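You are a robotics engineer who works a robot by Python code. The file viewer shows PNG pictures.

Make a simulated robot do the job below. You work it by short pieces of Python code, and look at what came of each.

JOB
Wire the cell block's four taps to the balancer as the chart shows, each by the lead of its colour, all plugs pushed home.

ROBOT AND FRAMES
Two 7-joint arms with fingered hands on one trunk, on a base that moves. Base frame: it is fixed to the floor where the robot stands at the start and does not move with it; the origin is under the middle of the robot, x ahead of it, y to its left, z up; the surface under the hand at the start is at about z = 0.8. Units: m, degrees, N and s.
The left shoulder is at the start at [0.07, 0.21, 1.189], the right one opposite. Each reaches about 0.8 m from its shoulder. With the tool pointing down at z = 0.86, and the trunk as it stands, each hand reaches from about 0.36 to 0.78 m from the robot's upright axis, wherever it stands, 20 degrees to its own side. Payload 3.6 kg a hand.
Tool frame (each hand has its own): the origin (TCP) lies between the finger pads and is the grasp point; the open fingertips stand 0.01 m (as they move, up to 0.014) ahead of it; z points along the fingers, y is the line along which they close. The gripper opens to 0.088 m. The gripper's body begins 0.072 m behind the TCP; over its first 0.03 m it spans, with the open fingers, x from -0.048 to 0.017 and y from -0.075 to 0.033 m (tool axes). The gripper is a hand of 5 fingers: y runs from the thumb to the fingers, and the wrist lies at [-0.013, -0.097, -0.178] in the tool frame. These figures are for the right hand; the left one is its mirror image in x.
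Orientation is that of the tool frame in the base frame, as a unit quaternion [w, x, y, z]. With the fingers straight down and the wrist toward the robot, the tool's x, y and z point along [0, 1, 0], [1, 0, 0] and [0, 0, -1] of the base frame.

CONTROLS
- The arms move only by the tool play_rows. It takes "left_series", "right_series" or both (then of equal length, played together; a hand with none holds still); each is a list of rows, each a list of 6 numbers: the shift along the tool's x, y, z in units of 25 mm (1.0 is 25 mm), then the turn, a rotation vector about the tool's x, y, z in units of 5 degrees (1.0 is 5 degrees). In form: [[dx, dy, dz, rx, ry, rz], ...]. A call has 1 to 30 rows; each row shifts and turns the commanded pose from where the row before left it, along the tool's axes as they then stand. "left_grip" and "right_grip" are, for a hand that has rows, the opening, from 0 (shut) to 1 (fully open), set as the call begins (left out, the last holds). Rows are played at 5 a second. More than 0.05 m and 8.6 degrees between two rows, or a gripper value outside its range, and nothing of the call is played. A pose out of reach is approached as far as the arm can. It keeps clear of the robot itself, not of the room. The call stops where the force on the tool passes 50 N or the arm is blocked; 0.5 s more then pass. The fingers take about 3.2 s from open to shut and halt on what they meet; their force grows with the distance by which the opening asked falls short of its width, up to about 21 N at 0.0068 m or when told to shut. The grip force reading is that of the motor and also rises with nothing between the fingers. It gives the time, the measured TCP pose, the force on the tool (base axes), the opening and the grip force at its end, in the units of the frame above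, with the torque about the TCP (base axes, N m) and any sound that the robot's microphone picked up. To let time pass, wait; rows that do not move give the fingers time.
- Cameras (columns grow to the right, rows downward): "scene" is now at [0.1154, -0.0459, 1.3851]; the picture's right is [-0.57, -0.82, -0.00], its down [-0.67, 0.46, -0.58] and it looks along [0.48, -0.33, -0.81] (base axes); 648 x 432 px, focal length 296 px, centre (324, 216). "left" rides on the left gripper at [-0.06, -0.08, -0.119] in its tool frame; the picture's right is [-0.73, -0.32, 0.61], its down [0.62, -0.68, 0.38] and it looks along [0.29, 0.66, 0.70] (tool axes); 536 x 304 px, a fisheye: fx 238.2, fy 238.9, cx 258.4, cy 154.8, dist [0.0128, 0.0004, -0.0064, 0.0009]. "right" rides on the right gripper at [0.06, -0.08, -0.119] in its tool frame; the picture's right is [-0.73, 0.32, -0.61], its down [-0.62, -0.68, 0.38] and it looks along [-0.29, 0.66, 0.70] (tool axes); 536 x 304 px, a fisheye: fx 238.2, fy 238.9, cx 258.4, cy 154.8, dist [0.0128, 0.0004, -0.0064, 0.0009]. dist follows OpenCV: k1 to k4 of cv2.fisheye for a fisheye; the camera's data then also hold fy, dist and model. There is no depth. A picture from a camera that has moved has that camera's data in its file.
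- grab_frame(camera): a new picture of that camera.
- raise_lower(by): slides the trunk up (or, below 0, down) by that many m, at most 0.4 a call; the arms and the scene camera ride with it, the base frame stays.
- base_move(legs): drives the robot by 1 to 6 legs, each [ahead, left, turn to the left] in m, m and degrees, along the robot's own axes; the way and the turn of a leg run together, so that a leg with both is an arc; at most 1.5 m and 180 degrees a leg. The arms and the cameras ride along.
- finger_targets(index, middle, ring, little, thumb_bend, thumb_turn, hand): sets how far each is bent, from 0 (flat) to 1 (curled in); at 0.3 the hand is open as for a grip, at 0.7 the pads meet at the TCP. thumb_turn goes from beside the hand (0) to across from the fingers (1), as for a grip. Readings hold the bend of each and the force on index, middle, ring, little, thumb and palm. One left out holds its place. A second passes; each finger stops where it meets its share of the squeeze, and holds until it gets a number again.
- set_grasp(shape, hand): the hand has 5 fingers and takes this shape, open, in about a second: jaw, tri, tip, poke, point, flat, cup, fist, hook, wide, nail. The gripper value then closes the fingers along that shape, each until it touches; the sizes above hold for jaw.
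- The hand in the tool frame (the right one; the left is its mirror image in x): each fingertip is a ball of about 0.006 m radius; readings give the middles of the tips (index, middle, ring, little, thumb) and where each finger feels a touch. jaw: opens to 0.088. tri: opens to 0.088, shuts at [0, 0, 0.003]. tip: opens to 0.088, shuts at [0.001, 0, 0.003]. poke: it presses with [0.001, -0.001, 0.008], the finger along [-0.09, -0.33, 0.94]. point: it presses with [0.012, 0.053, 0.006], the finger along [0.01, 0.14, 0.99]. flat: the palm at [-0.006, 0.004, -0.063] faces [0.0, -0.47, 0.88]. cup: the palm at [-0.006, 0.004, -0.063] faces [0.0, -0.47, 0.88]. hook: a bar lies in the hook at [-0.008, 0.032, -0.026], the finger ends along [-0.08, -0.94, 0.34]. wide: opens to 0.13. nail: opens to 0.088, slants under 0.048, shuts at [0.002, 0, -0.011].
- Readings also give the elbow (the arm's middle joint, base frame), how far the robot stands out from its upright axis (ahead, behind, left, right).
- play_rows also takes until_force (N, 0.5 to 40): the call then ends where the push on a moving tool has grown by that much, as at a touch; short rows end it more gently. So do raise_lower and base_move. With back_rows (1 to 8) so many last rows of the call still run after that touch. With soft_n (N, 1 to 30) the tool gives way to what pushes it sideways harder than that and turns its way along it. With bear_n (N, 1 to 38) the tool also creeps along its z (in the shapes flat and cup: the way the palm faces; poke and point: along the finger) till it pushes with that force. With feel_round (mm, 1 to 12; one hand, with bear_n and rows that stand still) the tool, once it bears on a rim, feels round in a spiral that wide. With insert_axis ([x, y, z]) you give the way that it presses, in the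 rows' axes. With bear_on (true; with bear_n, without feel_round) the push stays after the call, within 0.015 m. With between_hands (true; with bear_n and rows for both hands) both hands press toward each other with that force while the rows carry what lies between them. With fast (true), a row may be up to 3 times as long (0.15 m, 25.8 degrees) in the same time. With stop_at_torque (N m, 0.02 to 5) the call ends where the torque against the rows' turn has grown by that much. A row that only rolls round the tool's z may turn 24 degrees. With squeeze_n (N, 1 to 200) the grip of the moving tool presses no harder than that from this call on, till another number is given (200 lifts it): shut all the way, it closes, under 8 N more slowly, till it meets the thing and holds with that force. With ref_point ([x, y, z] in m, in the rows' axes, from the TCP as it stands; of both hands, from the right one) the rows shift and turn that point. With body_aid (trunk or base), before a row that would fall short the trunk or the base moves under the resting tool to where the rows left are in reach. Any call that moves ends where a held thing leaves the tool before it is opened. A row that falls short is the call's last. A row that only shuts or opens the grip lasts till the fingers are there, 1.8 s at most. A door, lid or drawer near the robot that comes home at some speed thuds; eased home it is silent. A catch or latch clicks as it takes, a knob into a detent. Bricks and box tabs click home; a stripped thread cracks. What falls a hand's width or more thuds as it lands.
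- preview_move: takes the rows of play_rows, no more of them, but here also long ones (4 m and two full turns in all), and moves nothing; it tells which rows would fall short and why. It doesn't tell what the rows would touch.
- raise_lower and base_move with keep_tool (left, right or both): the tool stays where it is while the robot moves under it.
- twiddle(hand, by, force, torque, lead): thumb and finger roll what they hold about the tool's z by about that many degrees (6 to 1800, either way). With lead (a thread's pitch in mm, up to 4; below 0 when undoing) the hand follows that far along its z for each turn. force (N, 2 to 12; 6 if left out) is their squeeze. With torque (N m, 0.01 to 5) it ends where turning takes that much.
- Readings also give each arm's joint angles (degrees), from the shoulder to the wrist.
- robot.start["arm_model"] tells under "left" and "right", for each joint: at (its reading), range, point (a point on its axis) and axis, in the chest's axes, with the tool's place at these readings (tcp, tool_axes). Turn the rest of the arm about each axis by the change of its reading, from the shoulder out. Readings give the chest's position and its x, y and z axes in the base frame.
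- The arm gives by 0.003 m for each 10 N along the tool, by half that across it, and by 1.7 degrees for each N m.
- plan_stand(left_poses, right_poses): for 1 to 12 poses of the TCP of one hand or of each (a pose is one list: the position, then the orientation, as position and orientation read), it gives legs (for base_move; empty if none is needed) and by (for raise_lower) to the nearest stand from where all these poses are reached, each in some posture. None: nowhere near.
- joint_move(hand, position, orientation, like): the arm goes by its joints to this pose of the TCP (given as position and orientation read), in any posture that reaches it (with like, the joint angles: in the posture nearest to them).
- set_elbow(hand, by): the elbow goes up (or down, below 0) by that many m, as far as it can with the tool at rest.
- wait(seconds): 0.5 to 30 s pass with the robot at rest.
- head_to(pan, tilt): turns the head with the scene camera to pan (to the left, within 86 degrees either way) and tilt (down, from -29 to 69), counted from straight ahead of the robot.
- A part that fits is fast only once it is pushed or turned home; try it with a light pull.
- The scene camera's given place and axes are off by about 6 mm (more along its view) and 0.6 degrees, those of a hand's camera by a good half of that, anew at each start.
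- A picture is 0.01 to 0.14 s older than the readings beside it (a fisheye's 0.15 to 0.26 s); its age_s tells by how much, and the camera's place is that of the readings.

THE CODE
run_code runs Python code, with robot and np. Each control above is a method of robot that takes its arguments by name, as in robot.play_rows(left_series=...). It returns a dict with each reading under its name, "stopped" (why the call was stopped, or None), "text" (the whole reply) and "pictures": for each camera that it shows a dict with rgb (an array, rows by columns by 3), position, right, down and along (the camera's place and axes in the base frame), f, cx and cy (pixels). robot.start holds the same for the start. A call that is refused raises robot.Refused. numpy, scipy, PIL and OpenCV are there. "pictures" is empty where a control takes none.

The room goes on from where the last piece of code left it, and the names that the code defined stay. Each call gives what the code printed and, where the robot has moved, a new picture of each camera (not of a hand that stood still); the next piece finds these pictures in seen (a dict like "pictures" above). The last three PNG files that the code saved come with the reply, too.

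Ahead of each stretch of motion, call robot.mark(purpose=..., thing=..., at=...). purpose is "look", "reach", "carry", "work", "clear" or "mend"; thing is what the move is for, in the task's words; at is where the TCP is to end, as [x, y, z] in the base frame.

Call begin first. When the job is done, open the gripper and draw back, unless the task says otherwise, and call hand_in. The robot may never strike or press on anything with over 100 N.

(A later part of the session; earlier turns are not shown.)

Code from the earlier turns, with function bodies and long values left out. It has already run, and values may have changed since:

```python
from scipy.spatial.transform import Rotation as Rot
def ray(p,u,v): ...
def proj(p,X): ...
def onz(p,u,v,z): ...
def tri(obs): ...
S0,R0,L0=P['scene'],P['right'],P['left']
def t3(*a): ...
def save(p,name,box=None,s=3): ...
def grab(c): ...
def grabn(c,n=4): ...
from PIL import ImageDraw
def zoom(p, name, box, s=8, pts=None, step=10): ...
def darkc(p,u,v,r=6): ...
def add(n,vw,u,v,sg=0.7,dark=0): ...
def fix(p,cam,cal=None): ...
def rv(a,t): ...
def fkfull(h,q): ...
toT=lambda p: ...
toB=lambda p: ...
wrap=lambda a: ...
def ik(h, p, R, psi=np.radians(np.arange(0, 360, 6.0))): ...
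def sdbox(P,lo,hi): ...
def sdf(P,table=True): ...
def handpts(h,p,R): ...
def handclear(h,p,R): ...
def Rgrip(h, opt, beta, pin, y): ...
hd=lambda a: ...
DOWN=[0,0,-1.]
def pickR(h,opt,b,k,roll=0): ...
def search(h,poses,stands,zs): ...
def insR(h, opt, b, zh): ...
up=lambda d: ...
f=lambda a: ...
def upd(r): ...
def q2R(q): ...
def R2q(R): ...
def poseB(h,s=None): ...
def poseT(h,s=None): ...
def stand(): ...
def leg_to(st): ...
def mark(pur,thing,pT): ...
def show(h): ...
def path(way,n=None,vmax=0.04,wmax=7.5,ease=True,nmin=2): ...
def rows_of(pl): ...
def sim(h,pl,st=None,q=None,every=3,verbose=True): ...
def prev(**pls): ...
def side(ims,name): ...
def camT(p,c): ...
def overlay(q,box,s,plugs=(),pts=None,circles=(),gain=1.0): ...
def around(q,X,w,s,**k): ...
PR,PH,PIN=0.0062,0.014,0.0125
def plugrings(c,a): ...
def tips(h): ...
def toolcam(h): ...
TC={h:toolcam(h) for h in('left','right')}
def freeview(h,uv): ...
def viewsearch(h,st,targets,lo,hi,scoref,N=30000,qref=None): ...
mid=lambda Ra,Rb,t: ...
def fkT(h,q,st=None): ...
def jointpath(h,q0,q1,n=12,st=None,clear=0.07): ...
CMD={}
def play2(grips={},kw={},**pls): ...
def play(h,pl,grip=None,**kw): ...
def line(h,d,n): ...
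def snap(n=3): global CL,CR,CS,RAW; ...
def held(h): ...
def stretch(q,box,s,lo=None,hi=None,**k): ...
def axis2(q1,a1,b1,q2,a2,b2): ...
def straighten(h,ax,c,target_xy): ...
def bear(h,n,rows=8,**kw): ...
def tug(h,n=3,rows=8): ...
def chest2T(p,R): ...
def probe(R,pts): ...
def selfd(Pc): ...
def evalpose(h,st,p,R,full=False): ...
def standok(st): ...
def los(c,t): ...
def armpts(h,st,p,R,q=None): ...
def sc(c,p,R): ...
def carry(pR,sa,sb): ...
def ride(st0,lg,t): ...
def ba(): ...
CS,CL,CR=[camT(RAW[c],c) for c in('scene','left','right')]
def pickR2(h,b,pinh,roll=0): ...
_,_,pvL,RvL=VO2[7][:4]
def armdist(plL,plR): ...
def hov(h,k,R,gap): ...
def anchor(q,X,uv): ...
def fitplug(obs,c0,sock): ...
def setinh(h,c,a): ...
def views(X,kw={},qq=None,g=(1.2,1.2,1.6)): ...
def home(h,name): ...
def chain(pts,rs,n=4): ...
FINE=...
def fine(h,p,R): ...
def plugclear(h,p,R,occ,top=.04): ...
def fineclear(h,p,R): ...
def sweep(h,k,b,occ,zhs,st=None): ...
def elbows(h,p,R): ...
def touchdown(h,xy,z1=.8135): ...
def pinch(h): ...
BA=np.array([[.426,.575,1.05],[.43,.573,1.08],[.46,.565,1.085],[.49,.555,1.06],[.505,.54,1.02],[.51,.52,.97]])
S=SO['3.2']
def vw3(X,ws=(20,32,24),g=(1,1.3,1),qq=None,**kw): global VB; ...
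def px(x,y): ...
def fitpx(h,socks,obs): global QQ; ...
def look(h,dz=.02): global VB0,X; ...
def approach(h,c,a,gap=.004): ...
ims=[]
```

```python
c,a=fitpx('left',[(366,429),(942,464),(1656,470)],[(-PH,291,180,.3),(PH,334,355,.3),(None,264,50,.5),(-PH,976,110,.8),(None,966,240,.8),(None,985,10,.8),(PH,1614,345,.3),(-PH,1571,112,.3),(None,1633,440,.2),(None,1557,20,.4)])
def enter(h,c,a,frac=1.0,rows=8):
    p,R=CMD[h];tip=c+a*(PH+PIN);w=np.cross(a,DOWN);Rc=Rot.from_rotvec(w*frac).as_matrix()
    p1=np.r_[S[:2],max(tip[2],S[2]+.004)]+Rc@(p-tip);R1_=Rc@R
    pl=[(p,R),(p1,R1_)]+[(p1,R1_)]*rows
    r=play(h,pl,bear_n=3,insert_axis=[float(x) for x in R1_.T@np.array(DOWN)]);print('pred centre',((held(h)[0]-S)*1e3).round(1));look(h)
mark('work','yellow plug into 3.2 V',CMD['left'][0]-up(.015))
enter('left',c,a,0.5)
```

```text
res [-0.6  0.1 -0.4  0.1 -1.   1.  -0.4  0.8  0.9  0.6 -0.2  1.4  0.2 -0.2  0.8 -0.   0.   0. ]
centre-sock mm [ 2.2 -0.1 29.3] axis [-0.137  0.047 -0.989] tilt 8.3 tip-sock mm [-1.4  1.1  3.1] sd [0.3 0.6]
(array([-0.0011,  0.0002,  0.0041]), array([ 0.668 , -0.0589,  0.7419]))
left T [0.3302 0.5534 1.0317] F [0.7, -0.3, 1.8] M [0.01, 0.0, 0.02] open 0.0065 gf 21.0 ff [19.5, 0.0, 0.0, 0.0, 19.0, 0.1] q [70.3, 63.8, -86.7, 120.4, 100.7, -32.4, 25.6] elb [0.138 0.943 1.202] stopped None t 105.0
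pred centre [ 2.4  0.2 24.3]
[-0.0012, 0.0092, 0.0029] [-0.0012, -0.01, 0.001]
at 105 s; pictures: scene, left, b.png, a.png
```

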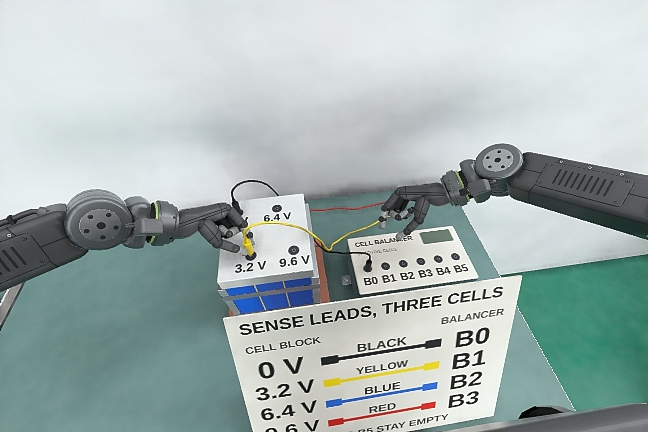

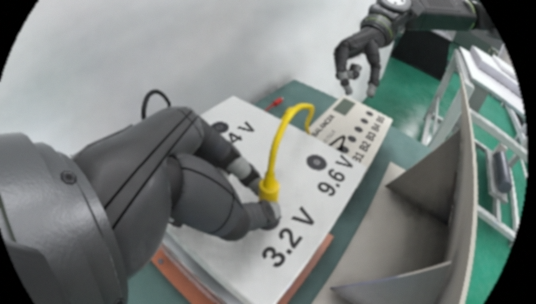

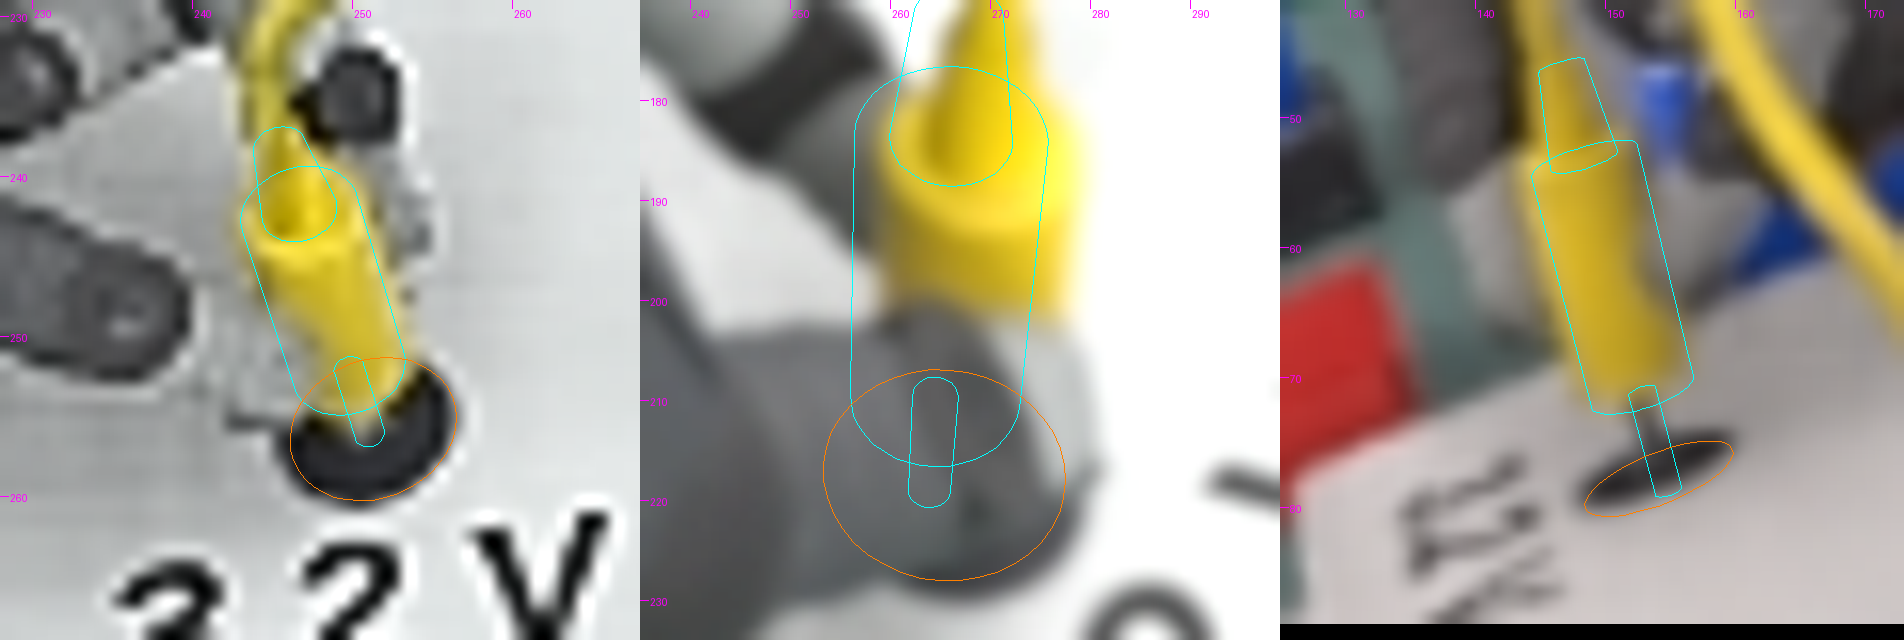

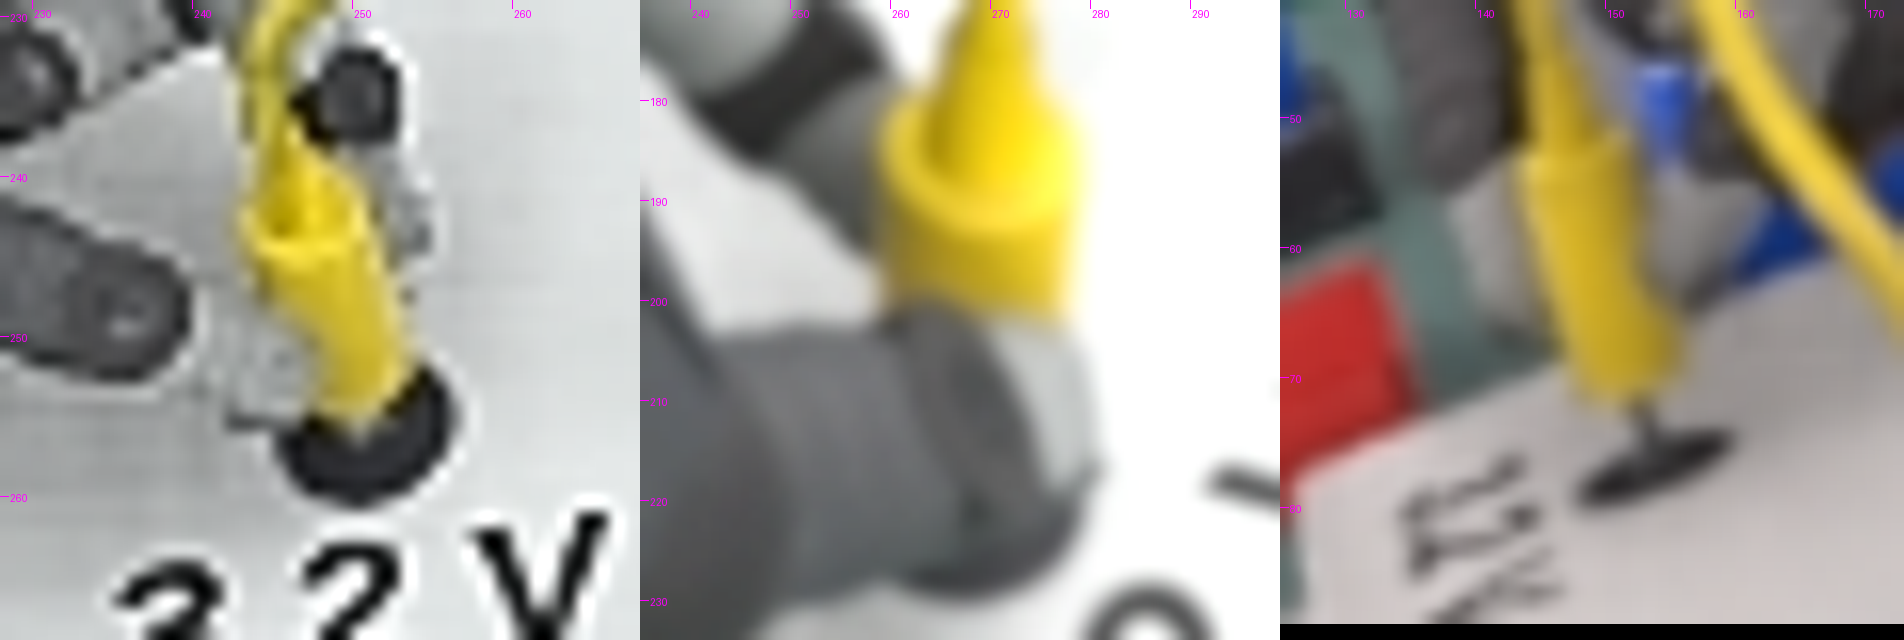

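```python
def home(h,name,shift=(0,0,0)):
    z0=poseT(h)[0][2]
    mark('work',name,CMD[h][0]-up(.01))
    p,R=CMD[h]
    r=play(h,[(p,R)]+[(p+np.array(shift),R)]*5,bear_n=8,insert_axis=[float(x) for x in R.T@np.array(DOWN)]);dz=z0-poseT(h)[0][2];print('sank',round(dz,4))
    if dz<0.002: return False
    r=bear(h,18,10);print('sank',round(z0-poseT(h)[0][2],4))
    if 'snap' not in r['text']: return False
    mark('work','light pull: '+name,CMD[h][0]+up(.003))
    tug(h,2.5,7);print('net',round(z0-poseT(h)[0][2],4));return True
print(home('left','yellow plug into 3.2 V',(-.001,0,0)));look('left')
```

```text
left T [0.3282 0.5518 1.0272] F [-0.1, -0.4, 2.4] M [0.01, -0.02, -0.03] open 0.0065 gf 21.1 ff [20.2, 0.0, 0.0, 0.0, 19.6, 0.0] q [69.9, 63.8, -86.9, 120.5, 100.4, -32.0, 25.5] elb [0.14  0.943 1.202] stopped None t 106.2
sank 0.0045
left T [0.3286 0.5531 1.0182] F [-1.4, 1.2, 14.4] M [-0.01, 0.07, -0.06] open 0.0068 gf 20.6 ff [20.3, 0.0, 0.0, 0.1, 22.9, 0.0] q [68.4, 63.4, -86.9, 119.4, 100.8, -31.0, 23.6] elb [0.135 0.943 1.197] stopped None t 108.7
['heard: snap']
sank 0.0135
left T [0.3282 0.5528 1.0246] F [-0.7, 0.3, -3.3] M [0.01, 0.02, -0.01] open 0.0063 gf 21.1 ff [18.2, 0.1, 0.1, 0.1, 19.5, 0.0] q [68.9, 63.7, -86.5, 120.3, 100.1, -31.8, 25.1] elb [0.14  0.94  1.199] stopped None t 110.8
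net 0.0071
True
[-0.0011, 0.0078, 0.003] [0.0007, -0.0103, 0.0023]
at 111 s; pictures: scene, left, b.png, a.png
```

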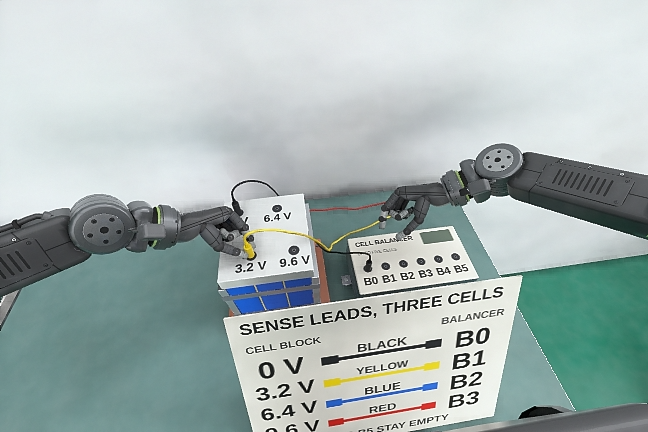

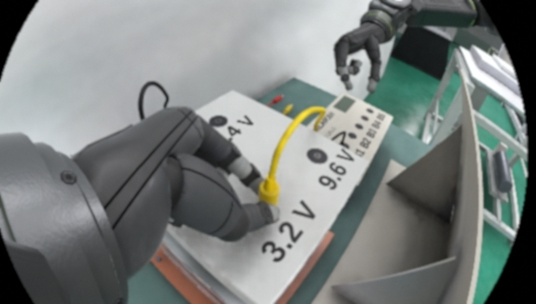

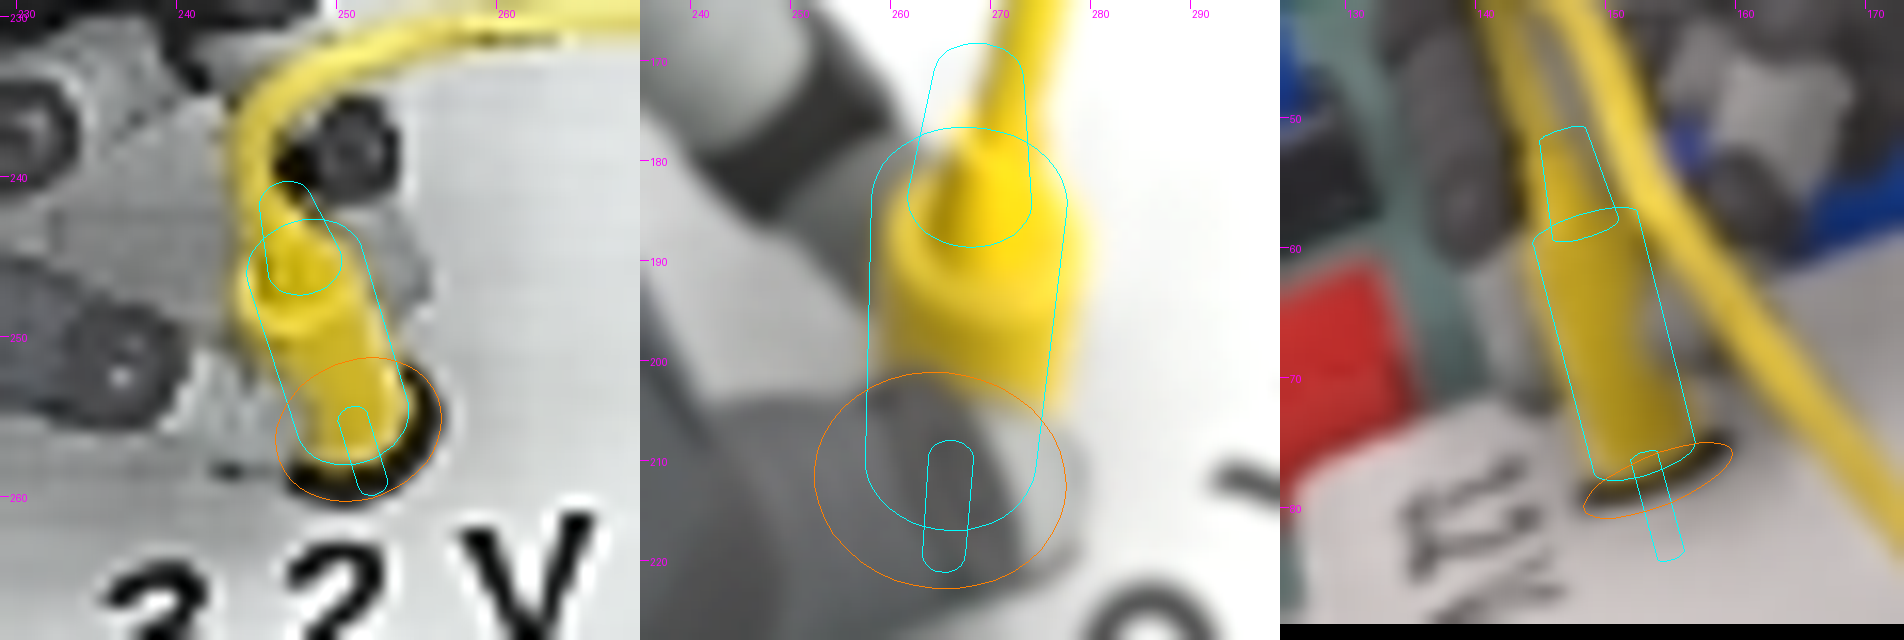

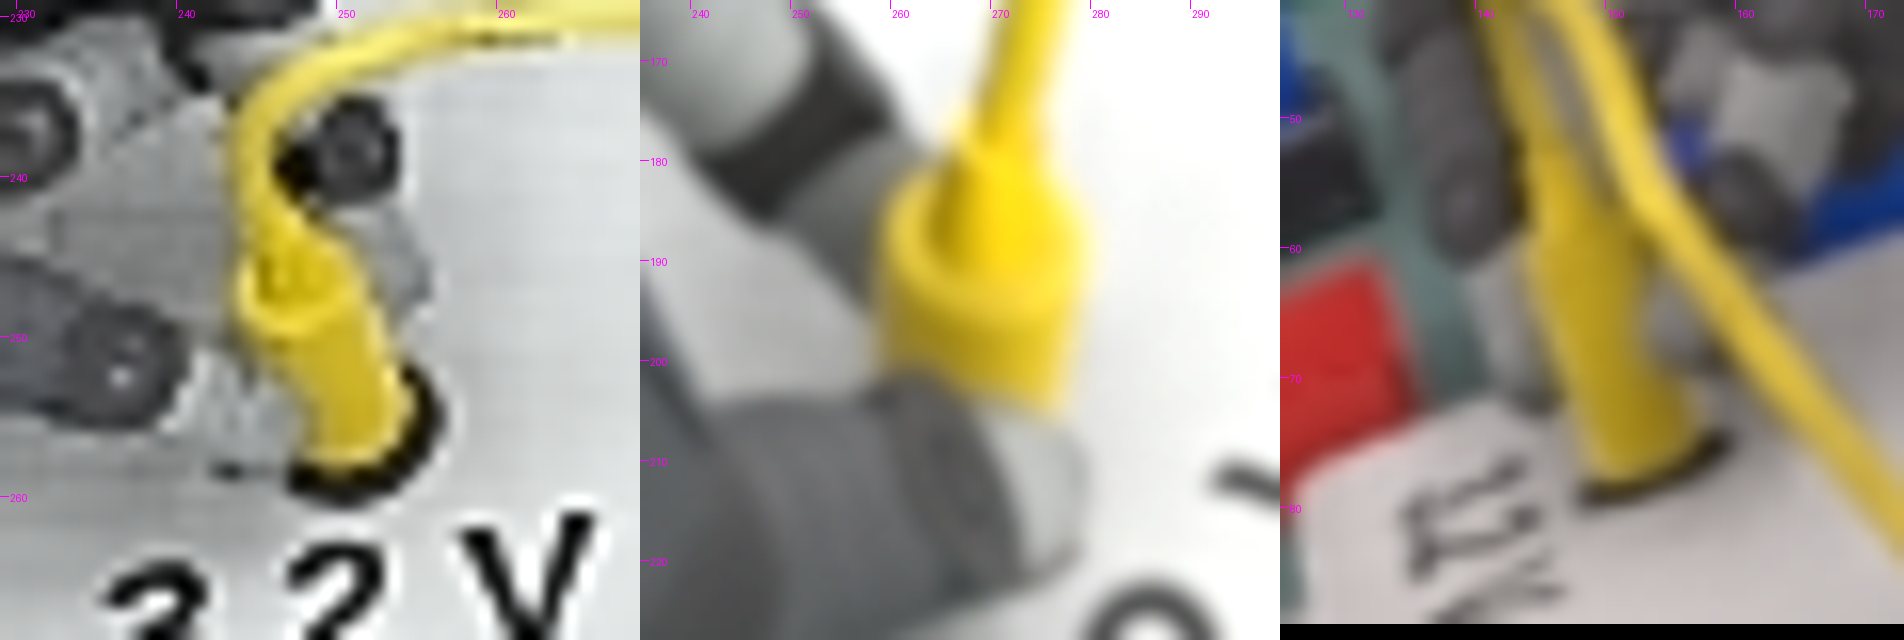

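```python
print('yR',onz(CL,288,109.5,.8063),'rR',onz(CL,277,100.5,.8063));overlay(CL,(255,80,375,170),8).save('a.png')
YA=np.array([[.326,.55,1.05],[.328,.545,1.07],[.342,.525,1.075],[.36,.495,1.055],[.38,.46,1.025],[.39,.44,1.005]])
overlay(CS,(200,160,420,300),6,pts=YA).save('b.png')
def cordclear(h,pl,C): return [round(float((np.linalg.norm(fine(h,*x)[0][:,None]-C[None],axis=2)-FINE[:,3:]).min()),3) for x in pl]
p,R=CMD['left'];pvL2=pvL+[-.012,0,.01]
plL=[(p,R)]*4+path([(p,R),(p-R[:,2]*.06,R),(np.array([.33,.55,1.125]),mid(R,RvL,.4)),(np.array([.32,.48,1.115]),mid(R,RvL,.8)),(pvL2,RvL)],n=14)
print(cordclear('left',plL,YA),cordclear('left',plL,BA),[round(float(fineclear('left',*x)),3) for x in plL])
RyR=pickR2('right',43,-97,4);pyR=np.array([.523,.178,.809]);p,R=CMD['right']
for z in(.92,.86,.81):elbows('right',np.r_[pyR[:2],z],RyR)
Pp,rr=fine('right',pyR,RyR);print((sdf(Pp)-rr)[-8:])
plR=path([(p,R),(np.array([.47,.21,1.0]),mid(R,RyR,.65)),(np.r_[pyR[:2],.89],RyR)],n=18);sim('right',plR);print(np.abs(rows_of(plR)).max(0),armdist(plL,plR));prev(left=plL,right=plR)
```

```text
yR [0.5241 0.1759 0.8063] rR [0.5694 0.1616 0.8063]
[0.021, 0.021, 0.021, 0.021, 0.021, 0.019, 0.025, 0.04, 0.04, 0.042, 0.046, 0.046, 0.043, 0.042, 0.043, 0.051, 0.057, 0.057, 0.058] [0.047, 0.047, 0.047, 0.047, 0.047, 0.047, 0.041, 0.039, 0.051, 0.061, 0.076, 0.084, 0.091, 0.101, 0.114, 0.127, 0.135, 0.141, 0.144] [0.01, 0.01, 0.01, 0.01, 0.01, 0.018, 0.033, 0.052, 0.072, 0.09, 0.103, 0.107, 0.105, 0.103, 0.099, 0.092, 0.08, 0.07, 0.065]
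[0.523 0.178 0.92 ] [(-143, -65, 1.28, 0.147), (-132, -71, 1.26, 0.133), (-119, -77, 1.23, 0.109), (-9, -79, 0.99, -0.059), (0, -74, 0.99, -0.056), (10, -68, 1.0, -0.052), (20, -61, 1.01, -0.047)]
[0.523 0.178 0.86 ] [(-143, -62, 1.23, 0.116), (-131, -67, 1.21, 0.097), (-119, -72, 1.19, 0.075), (-106, -76, 1.16, 0.048), (-92, -78, 1.13, 0.018), (-79, -80, 1.1, -0.013), (-41, -80, 1.02, -0.061), (-30, -78, 1.01, -0.059), (-19, -74, 0.99, -0.057), (-9, -70, 0.99, -0.055), (0, -66, 0.99, -0.053)]
[0.523 0.178 0.81 ] [(-142, -59, 1.19, 0.075), (-130, -63, 1.17, 0.065), (-118, -66, 1.15, 0.043), (-105, -69, 1.13, 0.016), (-92, -71, 1.1, -0.011), (-80, -73, 1.08, -0.039), (-67, -73, 1.06, -0.059), (-54, -73, 1.04, -0.061), (-42, -72, 1.02, -0.063), (-31, -69, 1.0, -0.062), (-20, -67, 0.99, -0.06)]
[0.0532 0.0723 0.0465 0.0376 0.0373 0.0382 0.0193 0.0336]
0 [0.345 0.29  1.   ] [ 67.  68. -87. 101. 138. -47. -21.] elb [ 0.1  -0.03  1.21] arm 0.087 self 0.159 hand 0.103 jm 26 dq 1
3 [0.366 0.276 1.   ] [ 74.  67. -91. 102. 126. -46. -11.] elb [ 0.11 -0.03  1.22] arm 0.102 self 0.159 hand 0.113 jm 35 dq 6
6 [0.407 0.25  1.   ] [ 84.  64. -97. 103.  99. -48.  13.] elb [ 0.13 -0.02  1.24] arm 0.125 self 0.156 hand 0.123 jm 33 dq 9
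9 [0.444 0.226 1.   ] [ 88.  59. -99. 102.  76. -57.  31.] elb [ 0.16 -0.    1.25] arm 0.134 self 0.149 hand 0.129 jm 24 dq 7
12 [0.478 0.205 0.997] [ 87.  50. -99.  98.  57. -70.  42.] elb [0.19 0.02 1.24] arm 0.131 self 0.139 hand 0.101 jm 11 dq 6
15 [0.509 0.186 0.933] [  86.   36. -114.   85.   44.  -74.   56.] elb [0.24 0.08 1.23] arm 0.112 self 0.121 hand 0.075 jm 7 dq 7
18 [0.523 0.178 0.89 ] [  81.   27. -119.   72.   39.  -75.   61.] elb [0.26 0.13 1.21] arm 0.092 self 0.106 hand 0.056 jm 6 dq 3
[0.4803 0.5514 1.0008 0.0313 1.1042 0.691 ] 0.109
every row is in reach
at 111 s; pictures: scene, a.png, b.png
```

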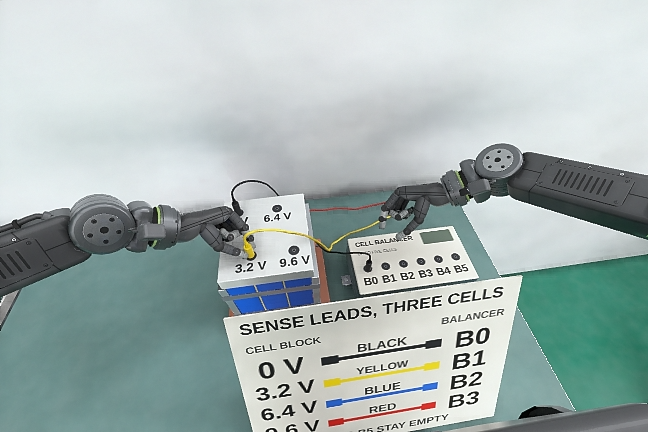

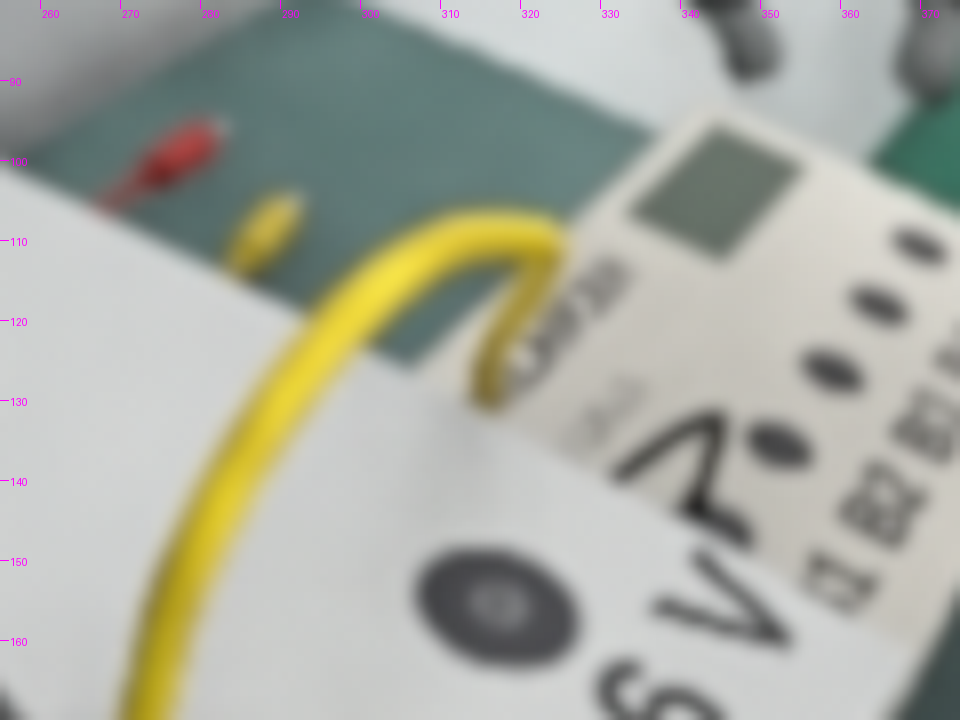

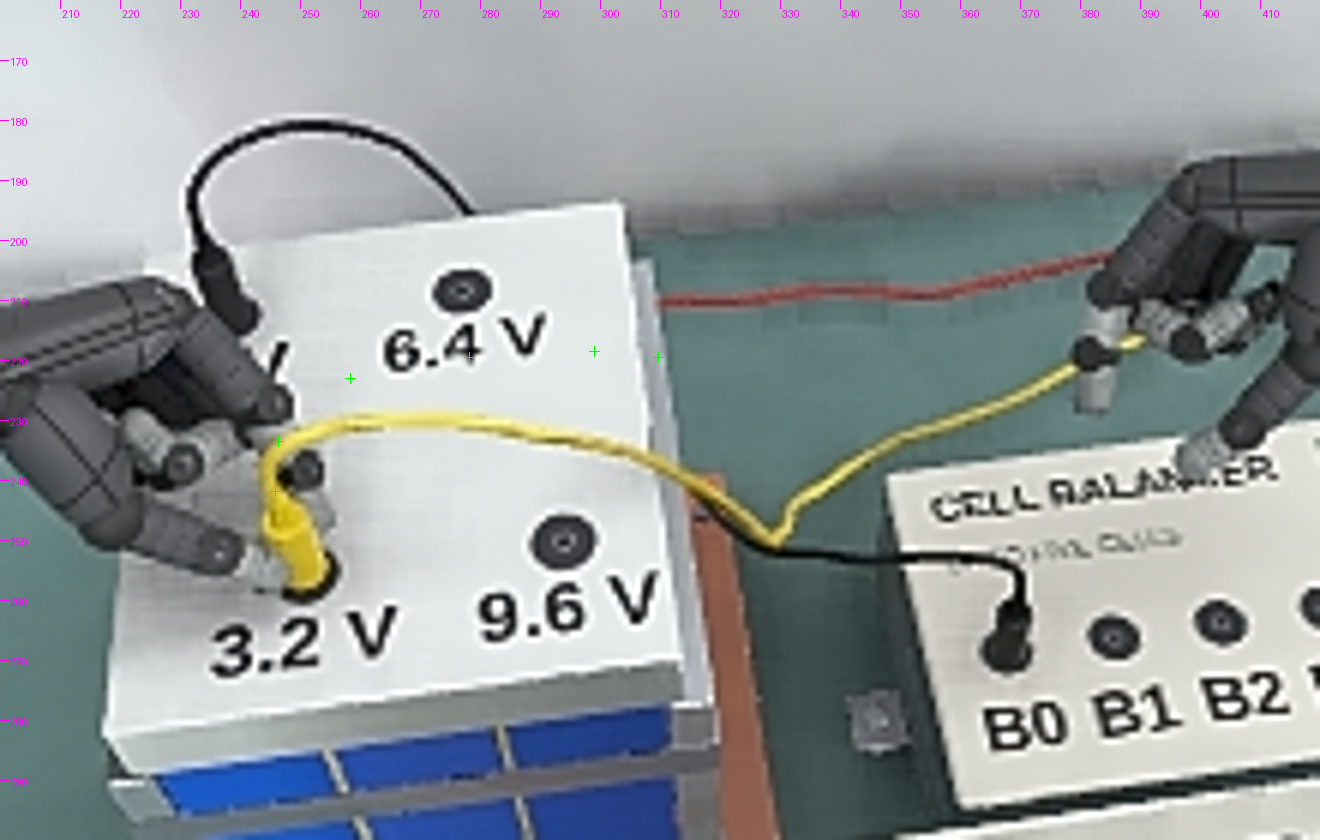

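```python
from scipy import ndimage as ndi
def cscore(q,col):
    a=q['rgb'].astype(float);r,g,b=a[...,0],a[...,1],a[...,2]
    return {'y':np.minimum(r,g)-b,'r':r-np.maximum(g,b),'b':b-np.maximum(r,g)}[col]
def trace(q0,uvs,q1,col,z0=.8,z1=1.13,thr=25):
    m=cscore(q1,col);out=[]
    for uv in uvs:
        zs=np.arange(z0,z1,.001);Pw=np.array([onz(q0,*uv,z) for z in zs]);w=proj(q1,Pw)
        v=ndi.map_coordinates(m,[w[:,1]-.5,w[:,0]-.5],order=1)
        lab,n=ndi.label(v>thr);c=[np.average(Pw[lab==i],0,v[lab==i]).round(3).tolist() for i in range(1,n+1)]
        print(uv,c);out.append(c)
    return out
tr=trace(CS,[(245,237),(252,231.5),(262,229.5),(275,230),(288,232),(300,235),(310,238),(320,244),(329,250),(335,242),(350,233),(370,226)],CR,'y')
overlay(CR,(100,20,340,240),5).save('a.png')
```

```text
(245, 237) [[0.332, 0.55, 1.056]]
(252, 231.5) [[0.33, 0.536, 1.07]]
(262, 229.5) [[0.33, 0.52, 1.074]]
(275, 230) [[0.329, 0.5, 1.069]]
(288, 232) [[0.329, 0.48, 1.059]]
(300, 235) [[0.339, 0.462, 1.032], [0.323, 0.461, 1.055]]
(310, 238) [[0.347, 0.444, 1.007], [0.32, 0.446, 1.046]]
(320, 244) [[0.349, 0.426, 0.978]]
(329, 250) [[0.414, 0.398, 0.844], [0.385, 0.403, 0.892]]
(335, 242) [[0.355, 0.396, 0.97]]
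(350, 233) [[0.34, 0.373, 1.017]]
(370, 226) [[0.466, 0.285, 0.849], [0.335, 0.34, 1.039]]
at 111 s; pictures: a.png
```

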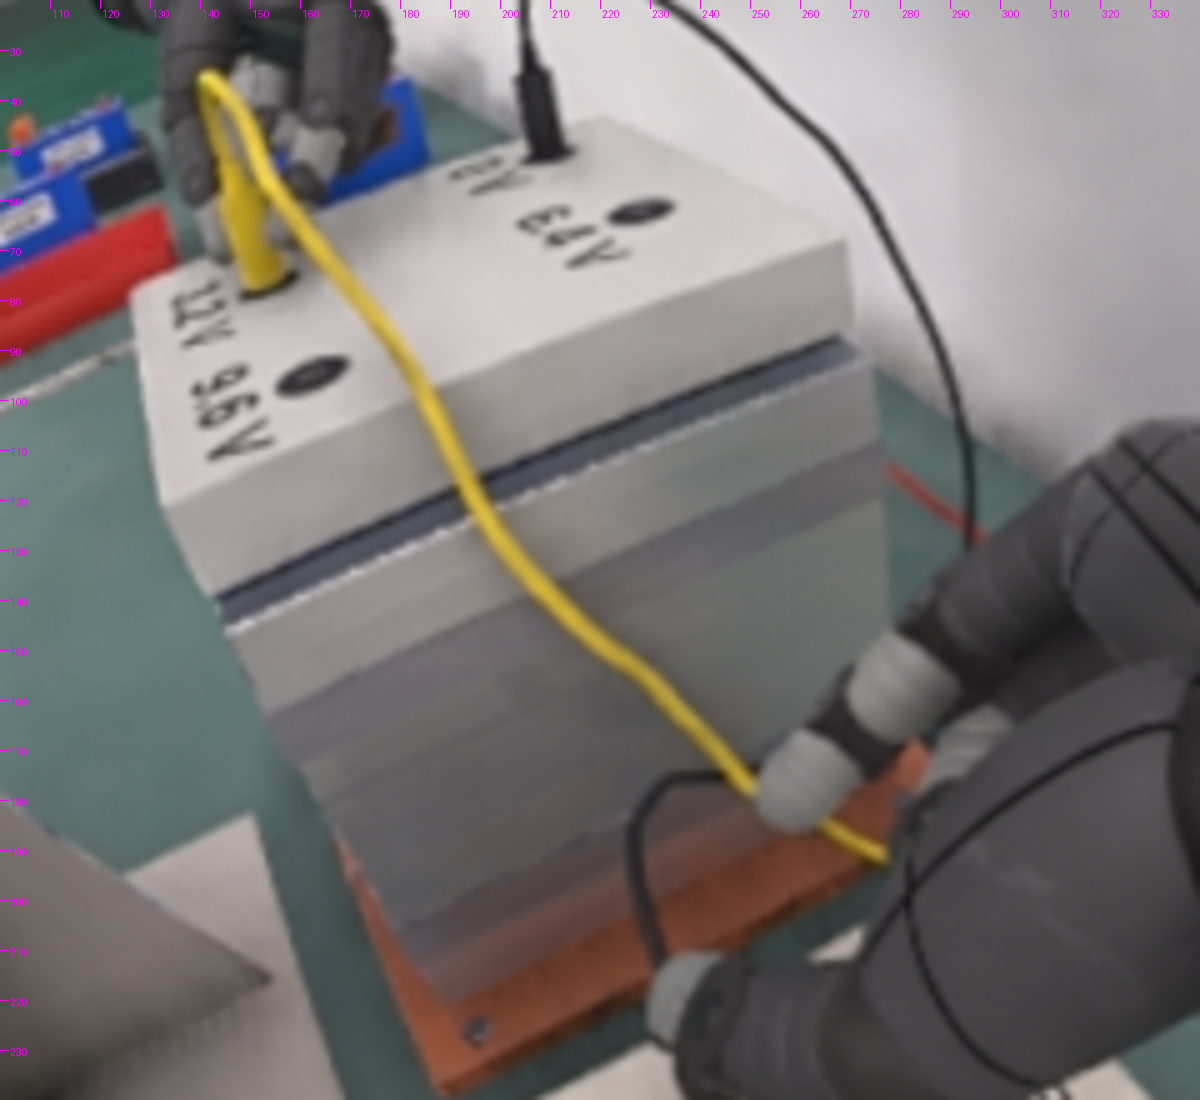

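```python
YA=np.array([[.328,.55,1.05],[.33,.536,1.07],[.33,.52,1.074],[.329,.5,1.069],[.329,.48,1.059],[.339,.462,1.032],[.347,.444,1.007]])
print(cordclear('left',plL,YA))
mark('reach','yellow lead, right plug',pyR)
play2({'left':0.27},left=plL,right=plR)
snap(4)
cy=np.array([.523,.175,.8063])
side([around(CR,cy,40,10,plugs=[(cy,[0,-1,0])]),around(CS,cy,25,16,plugs=[(cy,[0,-1,0])])],'a.png')
```

```text
[0.022, 0.022, 0.022, 0.022, 0.022, 0.02, 0.025, 0.04, 0.045, 0.045, 0.049, 0.049, 0.044, 0.038, 0.037, 0.035, 0.032, 0.029, 0.031]
left T [0.3236 0.4343 1.0854] F [-0.5, 0.1, 0.0] M [-0.03, 0.0, 0.01] open 0.0241 gf 0.1 ff [0.1, 0.0, 0.1, 0.1, 0.1, 0.0] q [78.1, 41.3, -85.6, 133.2, 45.1, -47.3, 29.8] elb [0.23  0.857 1.211] stopped None t 115.0
right T [0.5248 0.1797 0.8916] F [-0.5, -0.5, 0.6] M [0.02, -0.01, 0.03] open 0.0242 gf 0.0 ff [0.0, 0.1, 0.1, 0.0, 0.0, 0.0] q [79.8, 27.0, -117.1, 72.5, 37.3, -76.0, 60.6] elb [0.263 0.142 1.198] stopped None t 115.0
at 115 s; pictures: scene, right, left, a.png
```

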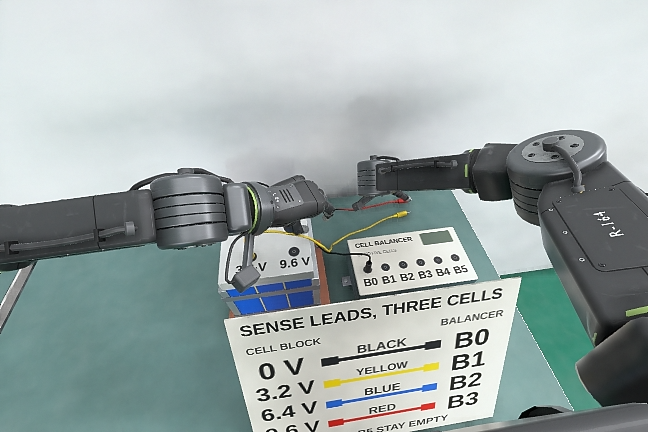

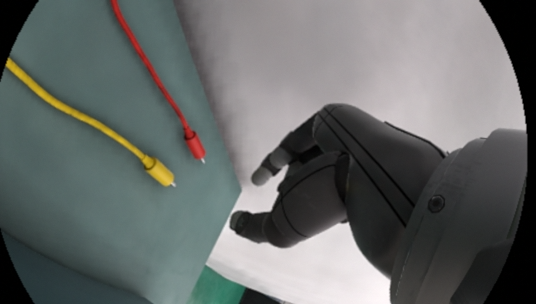

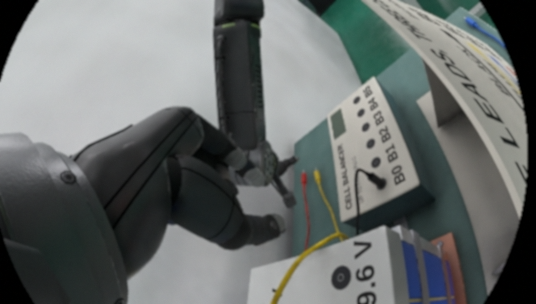

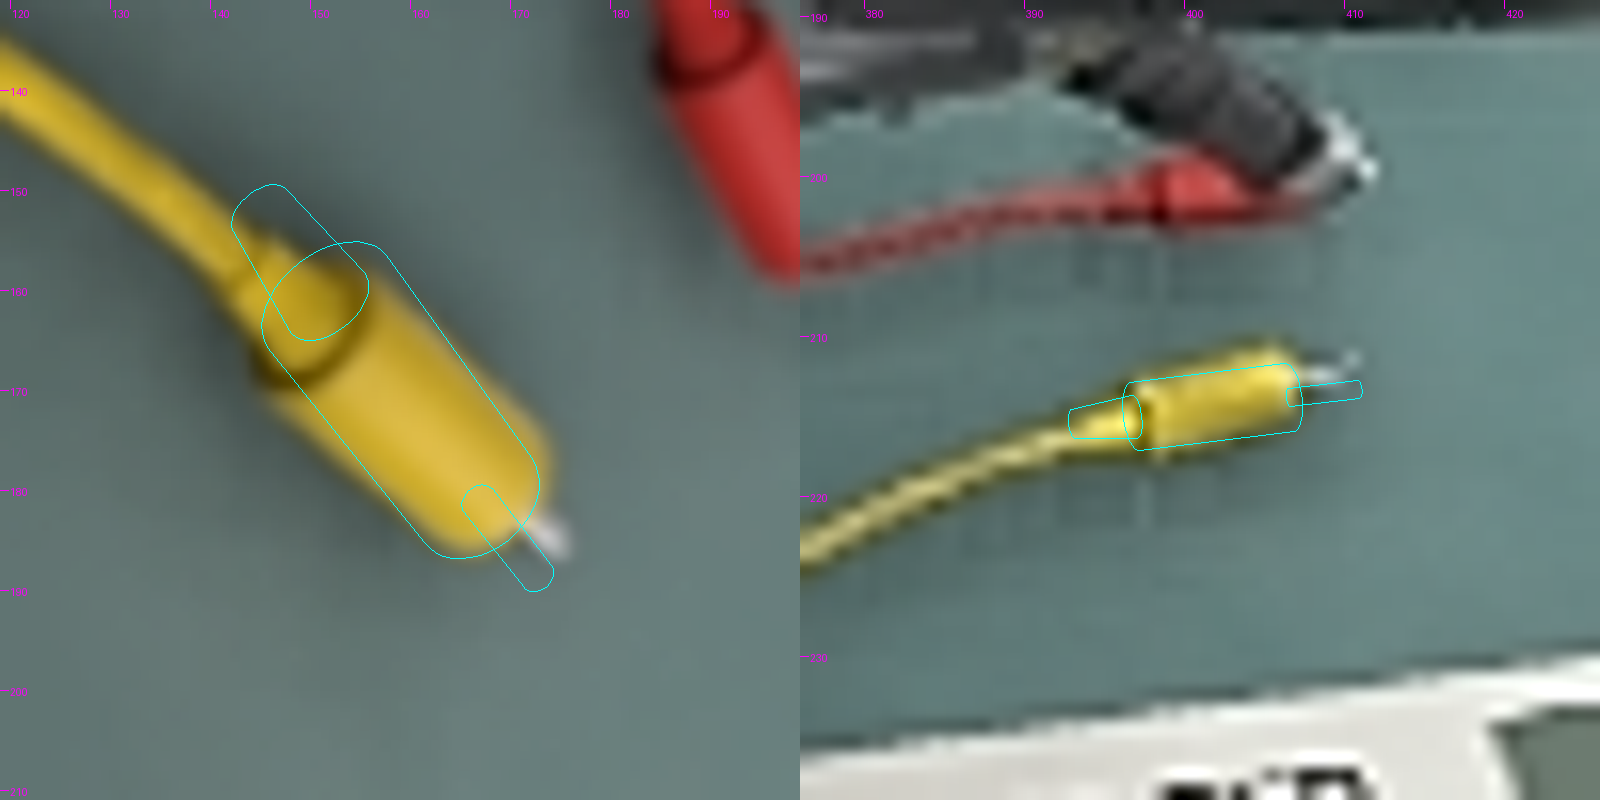

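```python
rear=onz(CR,119+31.2,131+32.5,.8063);tip=onz(CR,119+56.0,131+54.7,.8063);d=tip-rear;hy=np.degrees(np.arctan2(d[1],d[0]));cy=rear+d/np.linalg.norm(d)*PH;print(cy,hy,np.linalg.norm(d))
print(onz(CS,376+(1140-800)/16,189+422/16,.8063),onz(CS,376+(1358-800)/16,189+360/16,.8063))
import itertools
def cambox(h,p,R,a=.011,b=.011,d0=-.022,d1=0):
    t=TC[h];C=np.array([t['position']+x*a*t['right']+y*b*t['down']+z*t['along'] for x in(-1,1) for y in(-1,1) for z in(d0,d1)])
    return p+C@R.T
def drawbox(q,C,w,s):
    u,v=proj(q,C.mean(0));box=(int(u)-w,int(v)-w,int(u)+w,int(v)+w);im=overlay(q,box,s);d=ImageDraw.Draw(im);uv=(proj(q,C)-box[:2])*s
    for i,j in itertools.combinations(range(8),2):
        if bin(i^j).count('1')==1:d.line([tuple(uv[i]),tuple(uv[j])],fill=(0,255,255))
    return im
pr0,Rr0=poseT('right',robot.start)
side([drawbox(CS,cambox('left',*poseT('left')),26,12),drawbox(camT(S0,'scene'),cambox('right',pr0,Rr0),32,10),drawbox(CL,cambox('right',*poseT('right')),16,20)],'a.png')
```

```text
[0.5227 0.1749 0.8063] -81.77938592224403 0.041109421269156614
[0.5217 0.1884 0.8063] [0.5293 0.1465 0.8063]
at 115 s; pictures: a.png
```

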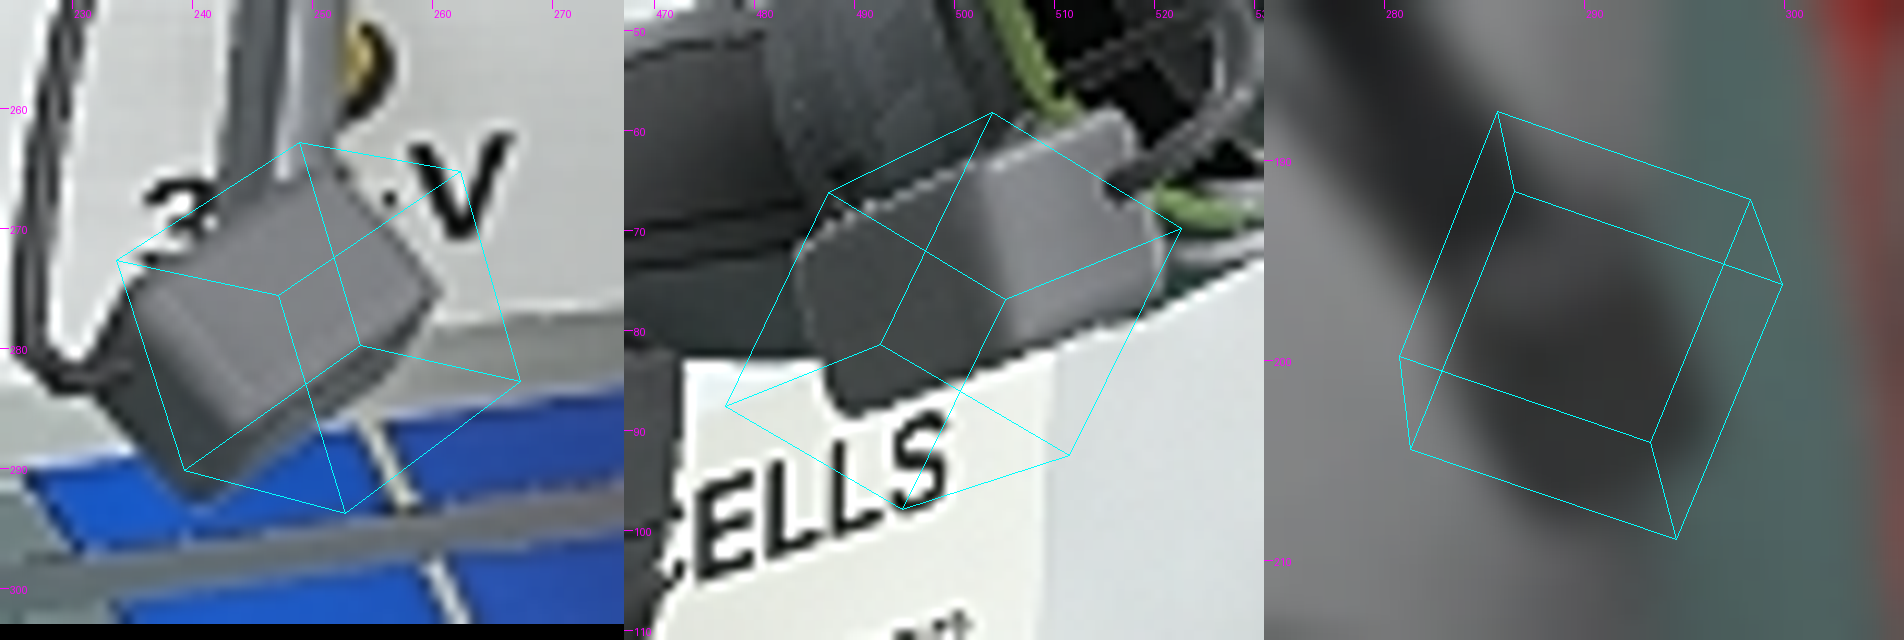

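```python
def cambox(h,p,R,c=(.0605,-.088,-.1295),a=.0075,b=.008,d=.0115,n=2):
    sx=1 if h=='right' else -1;g=np.linspace(-1,1,n)
    C=np.array([np.array(c)*[sx,1,1]+x*a*np.array([1,0,0])+y*b*np.array([0,.8,-.6])+z*d*np.array([0,.6,.8]) for x in g for y in g for z in g])
    return p+C@R.T
side([drawbox(CS,cambox('left',*poseT('left')),26,12),drawbox(camT(S0,'scene'),cambox('right',pr0,Rr0),32,10),drawbox(CL,cambox('right',*poseT('right')),16,20)],'a.png')
print('bal back edge',onz(CS,348.5,238.3,.875),onz(CS,452,226,.875))
for b in(38,40,43):
    for ro in(3,6):
        print(b,ro,{yw:float(round(sdbox(cambox('right',np.array([.5225,.178,.8095]),pickR2('right',b,yw,ro),n=7),[.28,.09,.8],[.421,.354,.875]).min(),4)) for yw in(-82,-85,-88,-91,-94)})
```

```text
bal back edge [0.4229 0.3504 0.875 ] [0.4204 0.0956 0.875 ]
38 3 {-82: -0.0047, -85: -0.0017, -88: 0.0015, -91: 0.0069, -94: 0.0138}
38 6 {-82: -0.0015, -85: 0.0025, -88: 0.0075, -91: 0.0129, -94: 0.0191}
40 3 {-82: -0.0076, -85: -0.0039, -88: -0.0013, -91: 0.0058, -94: 0.0132}
40 6 {-82: -0.0041, -85: -0.0004, -88: 0.0042, -91: 0.01, -94: 0.0172}
43 3 {-82: -0.0111, -85: -0.0087, -88: -0.0018, -91: 0.0055, -94: 0.0129}
43 6 {-82: -0.0079, -85: -0.0036, -88: 0.0013, -91: 0.0086, -94: 0.0162}
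at 115 s; pictures: a.png
```

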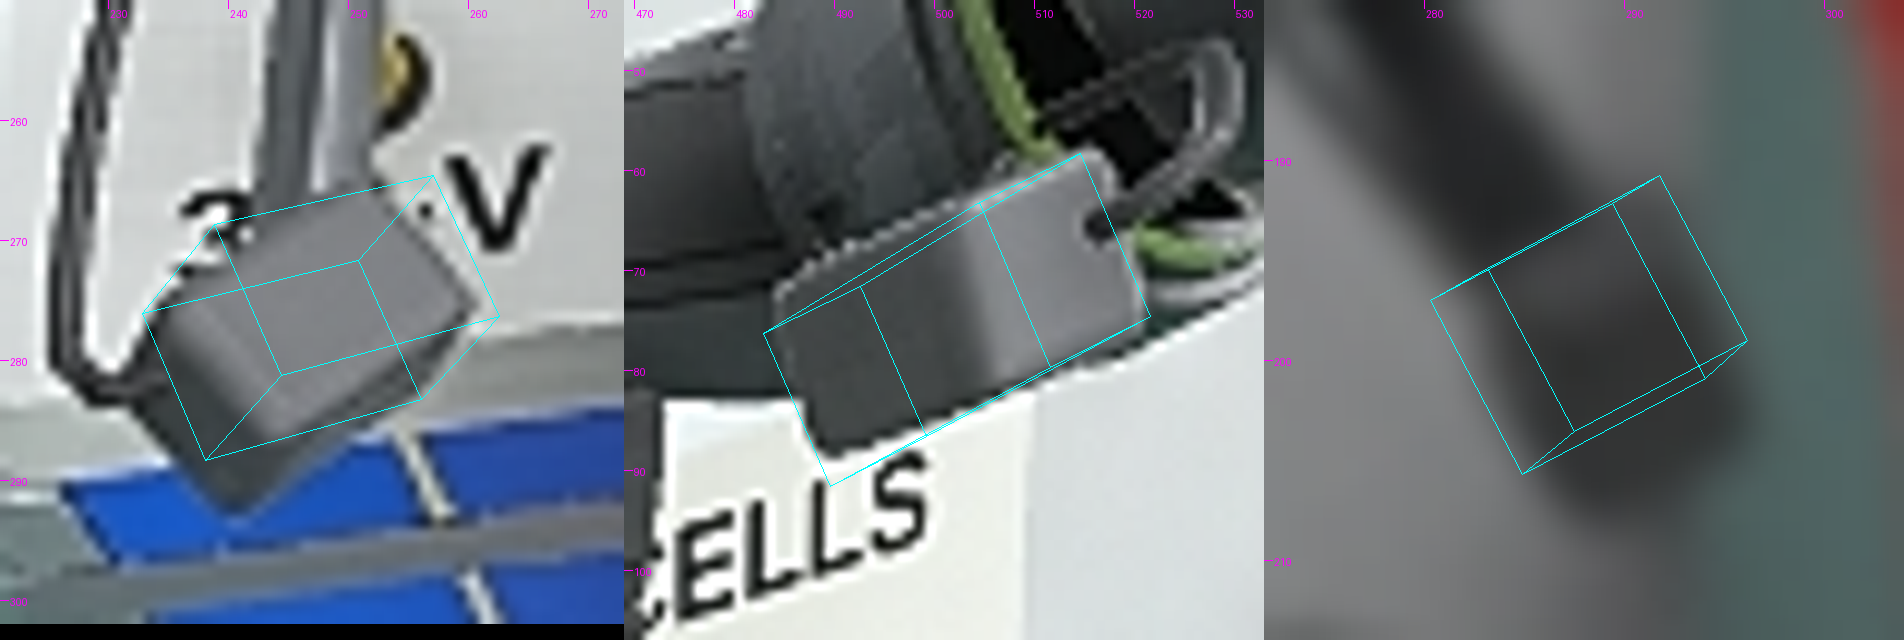

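```python
RyR=pickR2('right',40,-90.5,5);pyR=np.array([.5235,.1795,.809])
mark('reach','yellow lead, right plug',pyR)
play('right',path([CMD['right'],(np.r_[pyR[:2],.832],RyR)],n=5))
snap(3)
kw=dict(plugs=[(cy,hd(hy))],pts=tips('right')[[0,4]])
side([around(CR,cy,40,10,**kw),around(CL,np.array([.44,.3,.88]),40,10)],'a.png');print(tips('right')[[0,4]])
```

```text
right T [0.5251 0.1803 0.8324] F [0.6, 0.7, 0.0] M [0.0, -0.01, 0.0] open 0.0242 gf 0.1 ff [0.0, 0.0, 0.0, 0.1, 0.0, 0.0] q [74.3, 25.7, -119.2, 66.7, 33.7, -64.6, 61.5] elb [0.258 0.148 1.168] stopped None t 116.5
[[0.5432 0.1786 0.8284]
 [0.5075 0.1786 0.8323]]
at 117 s; pictures: scene, right, a.png
```

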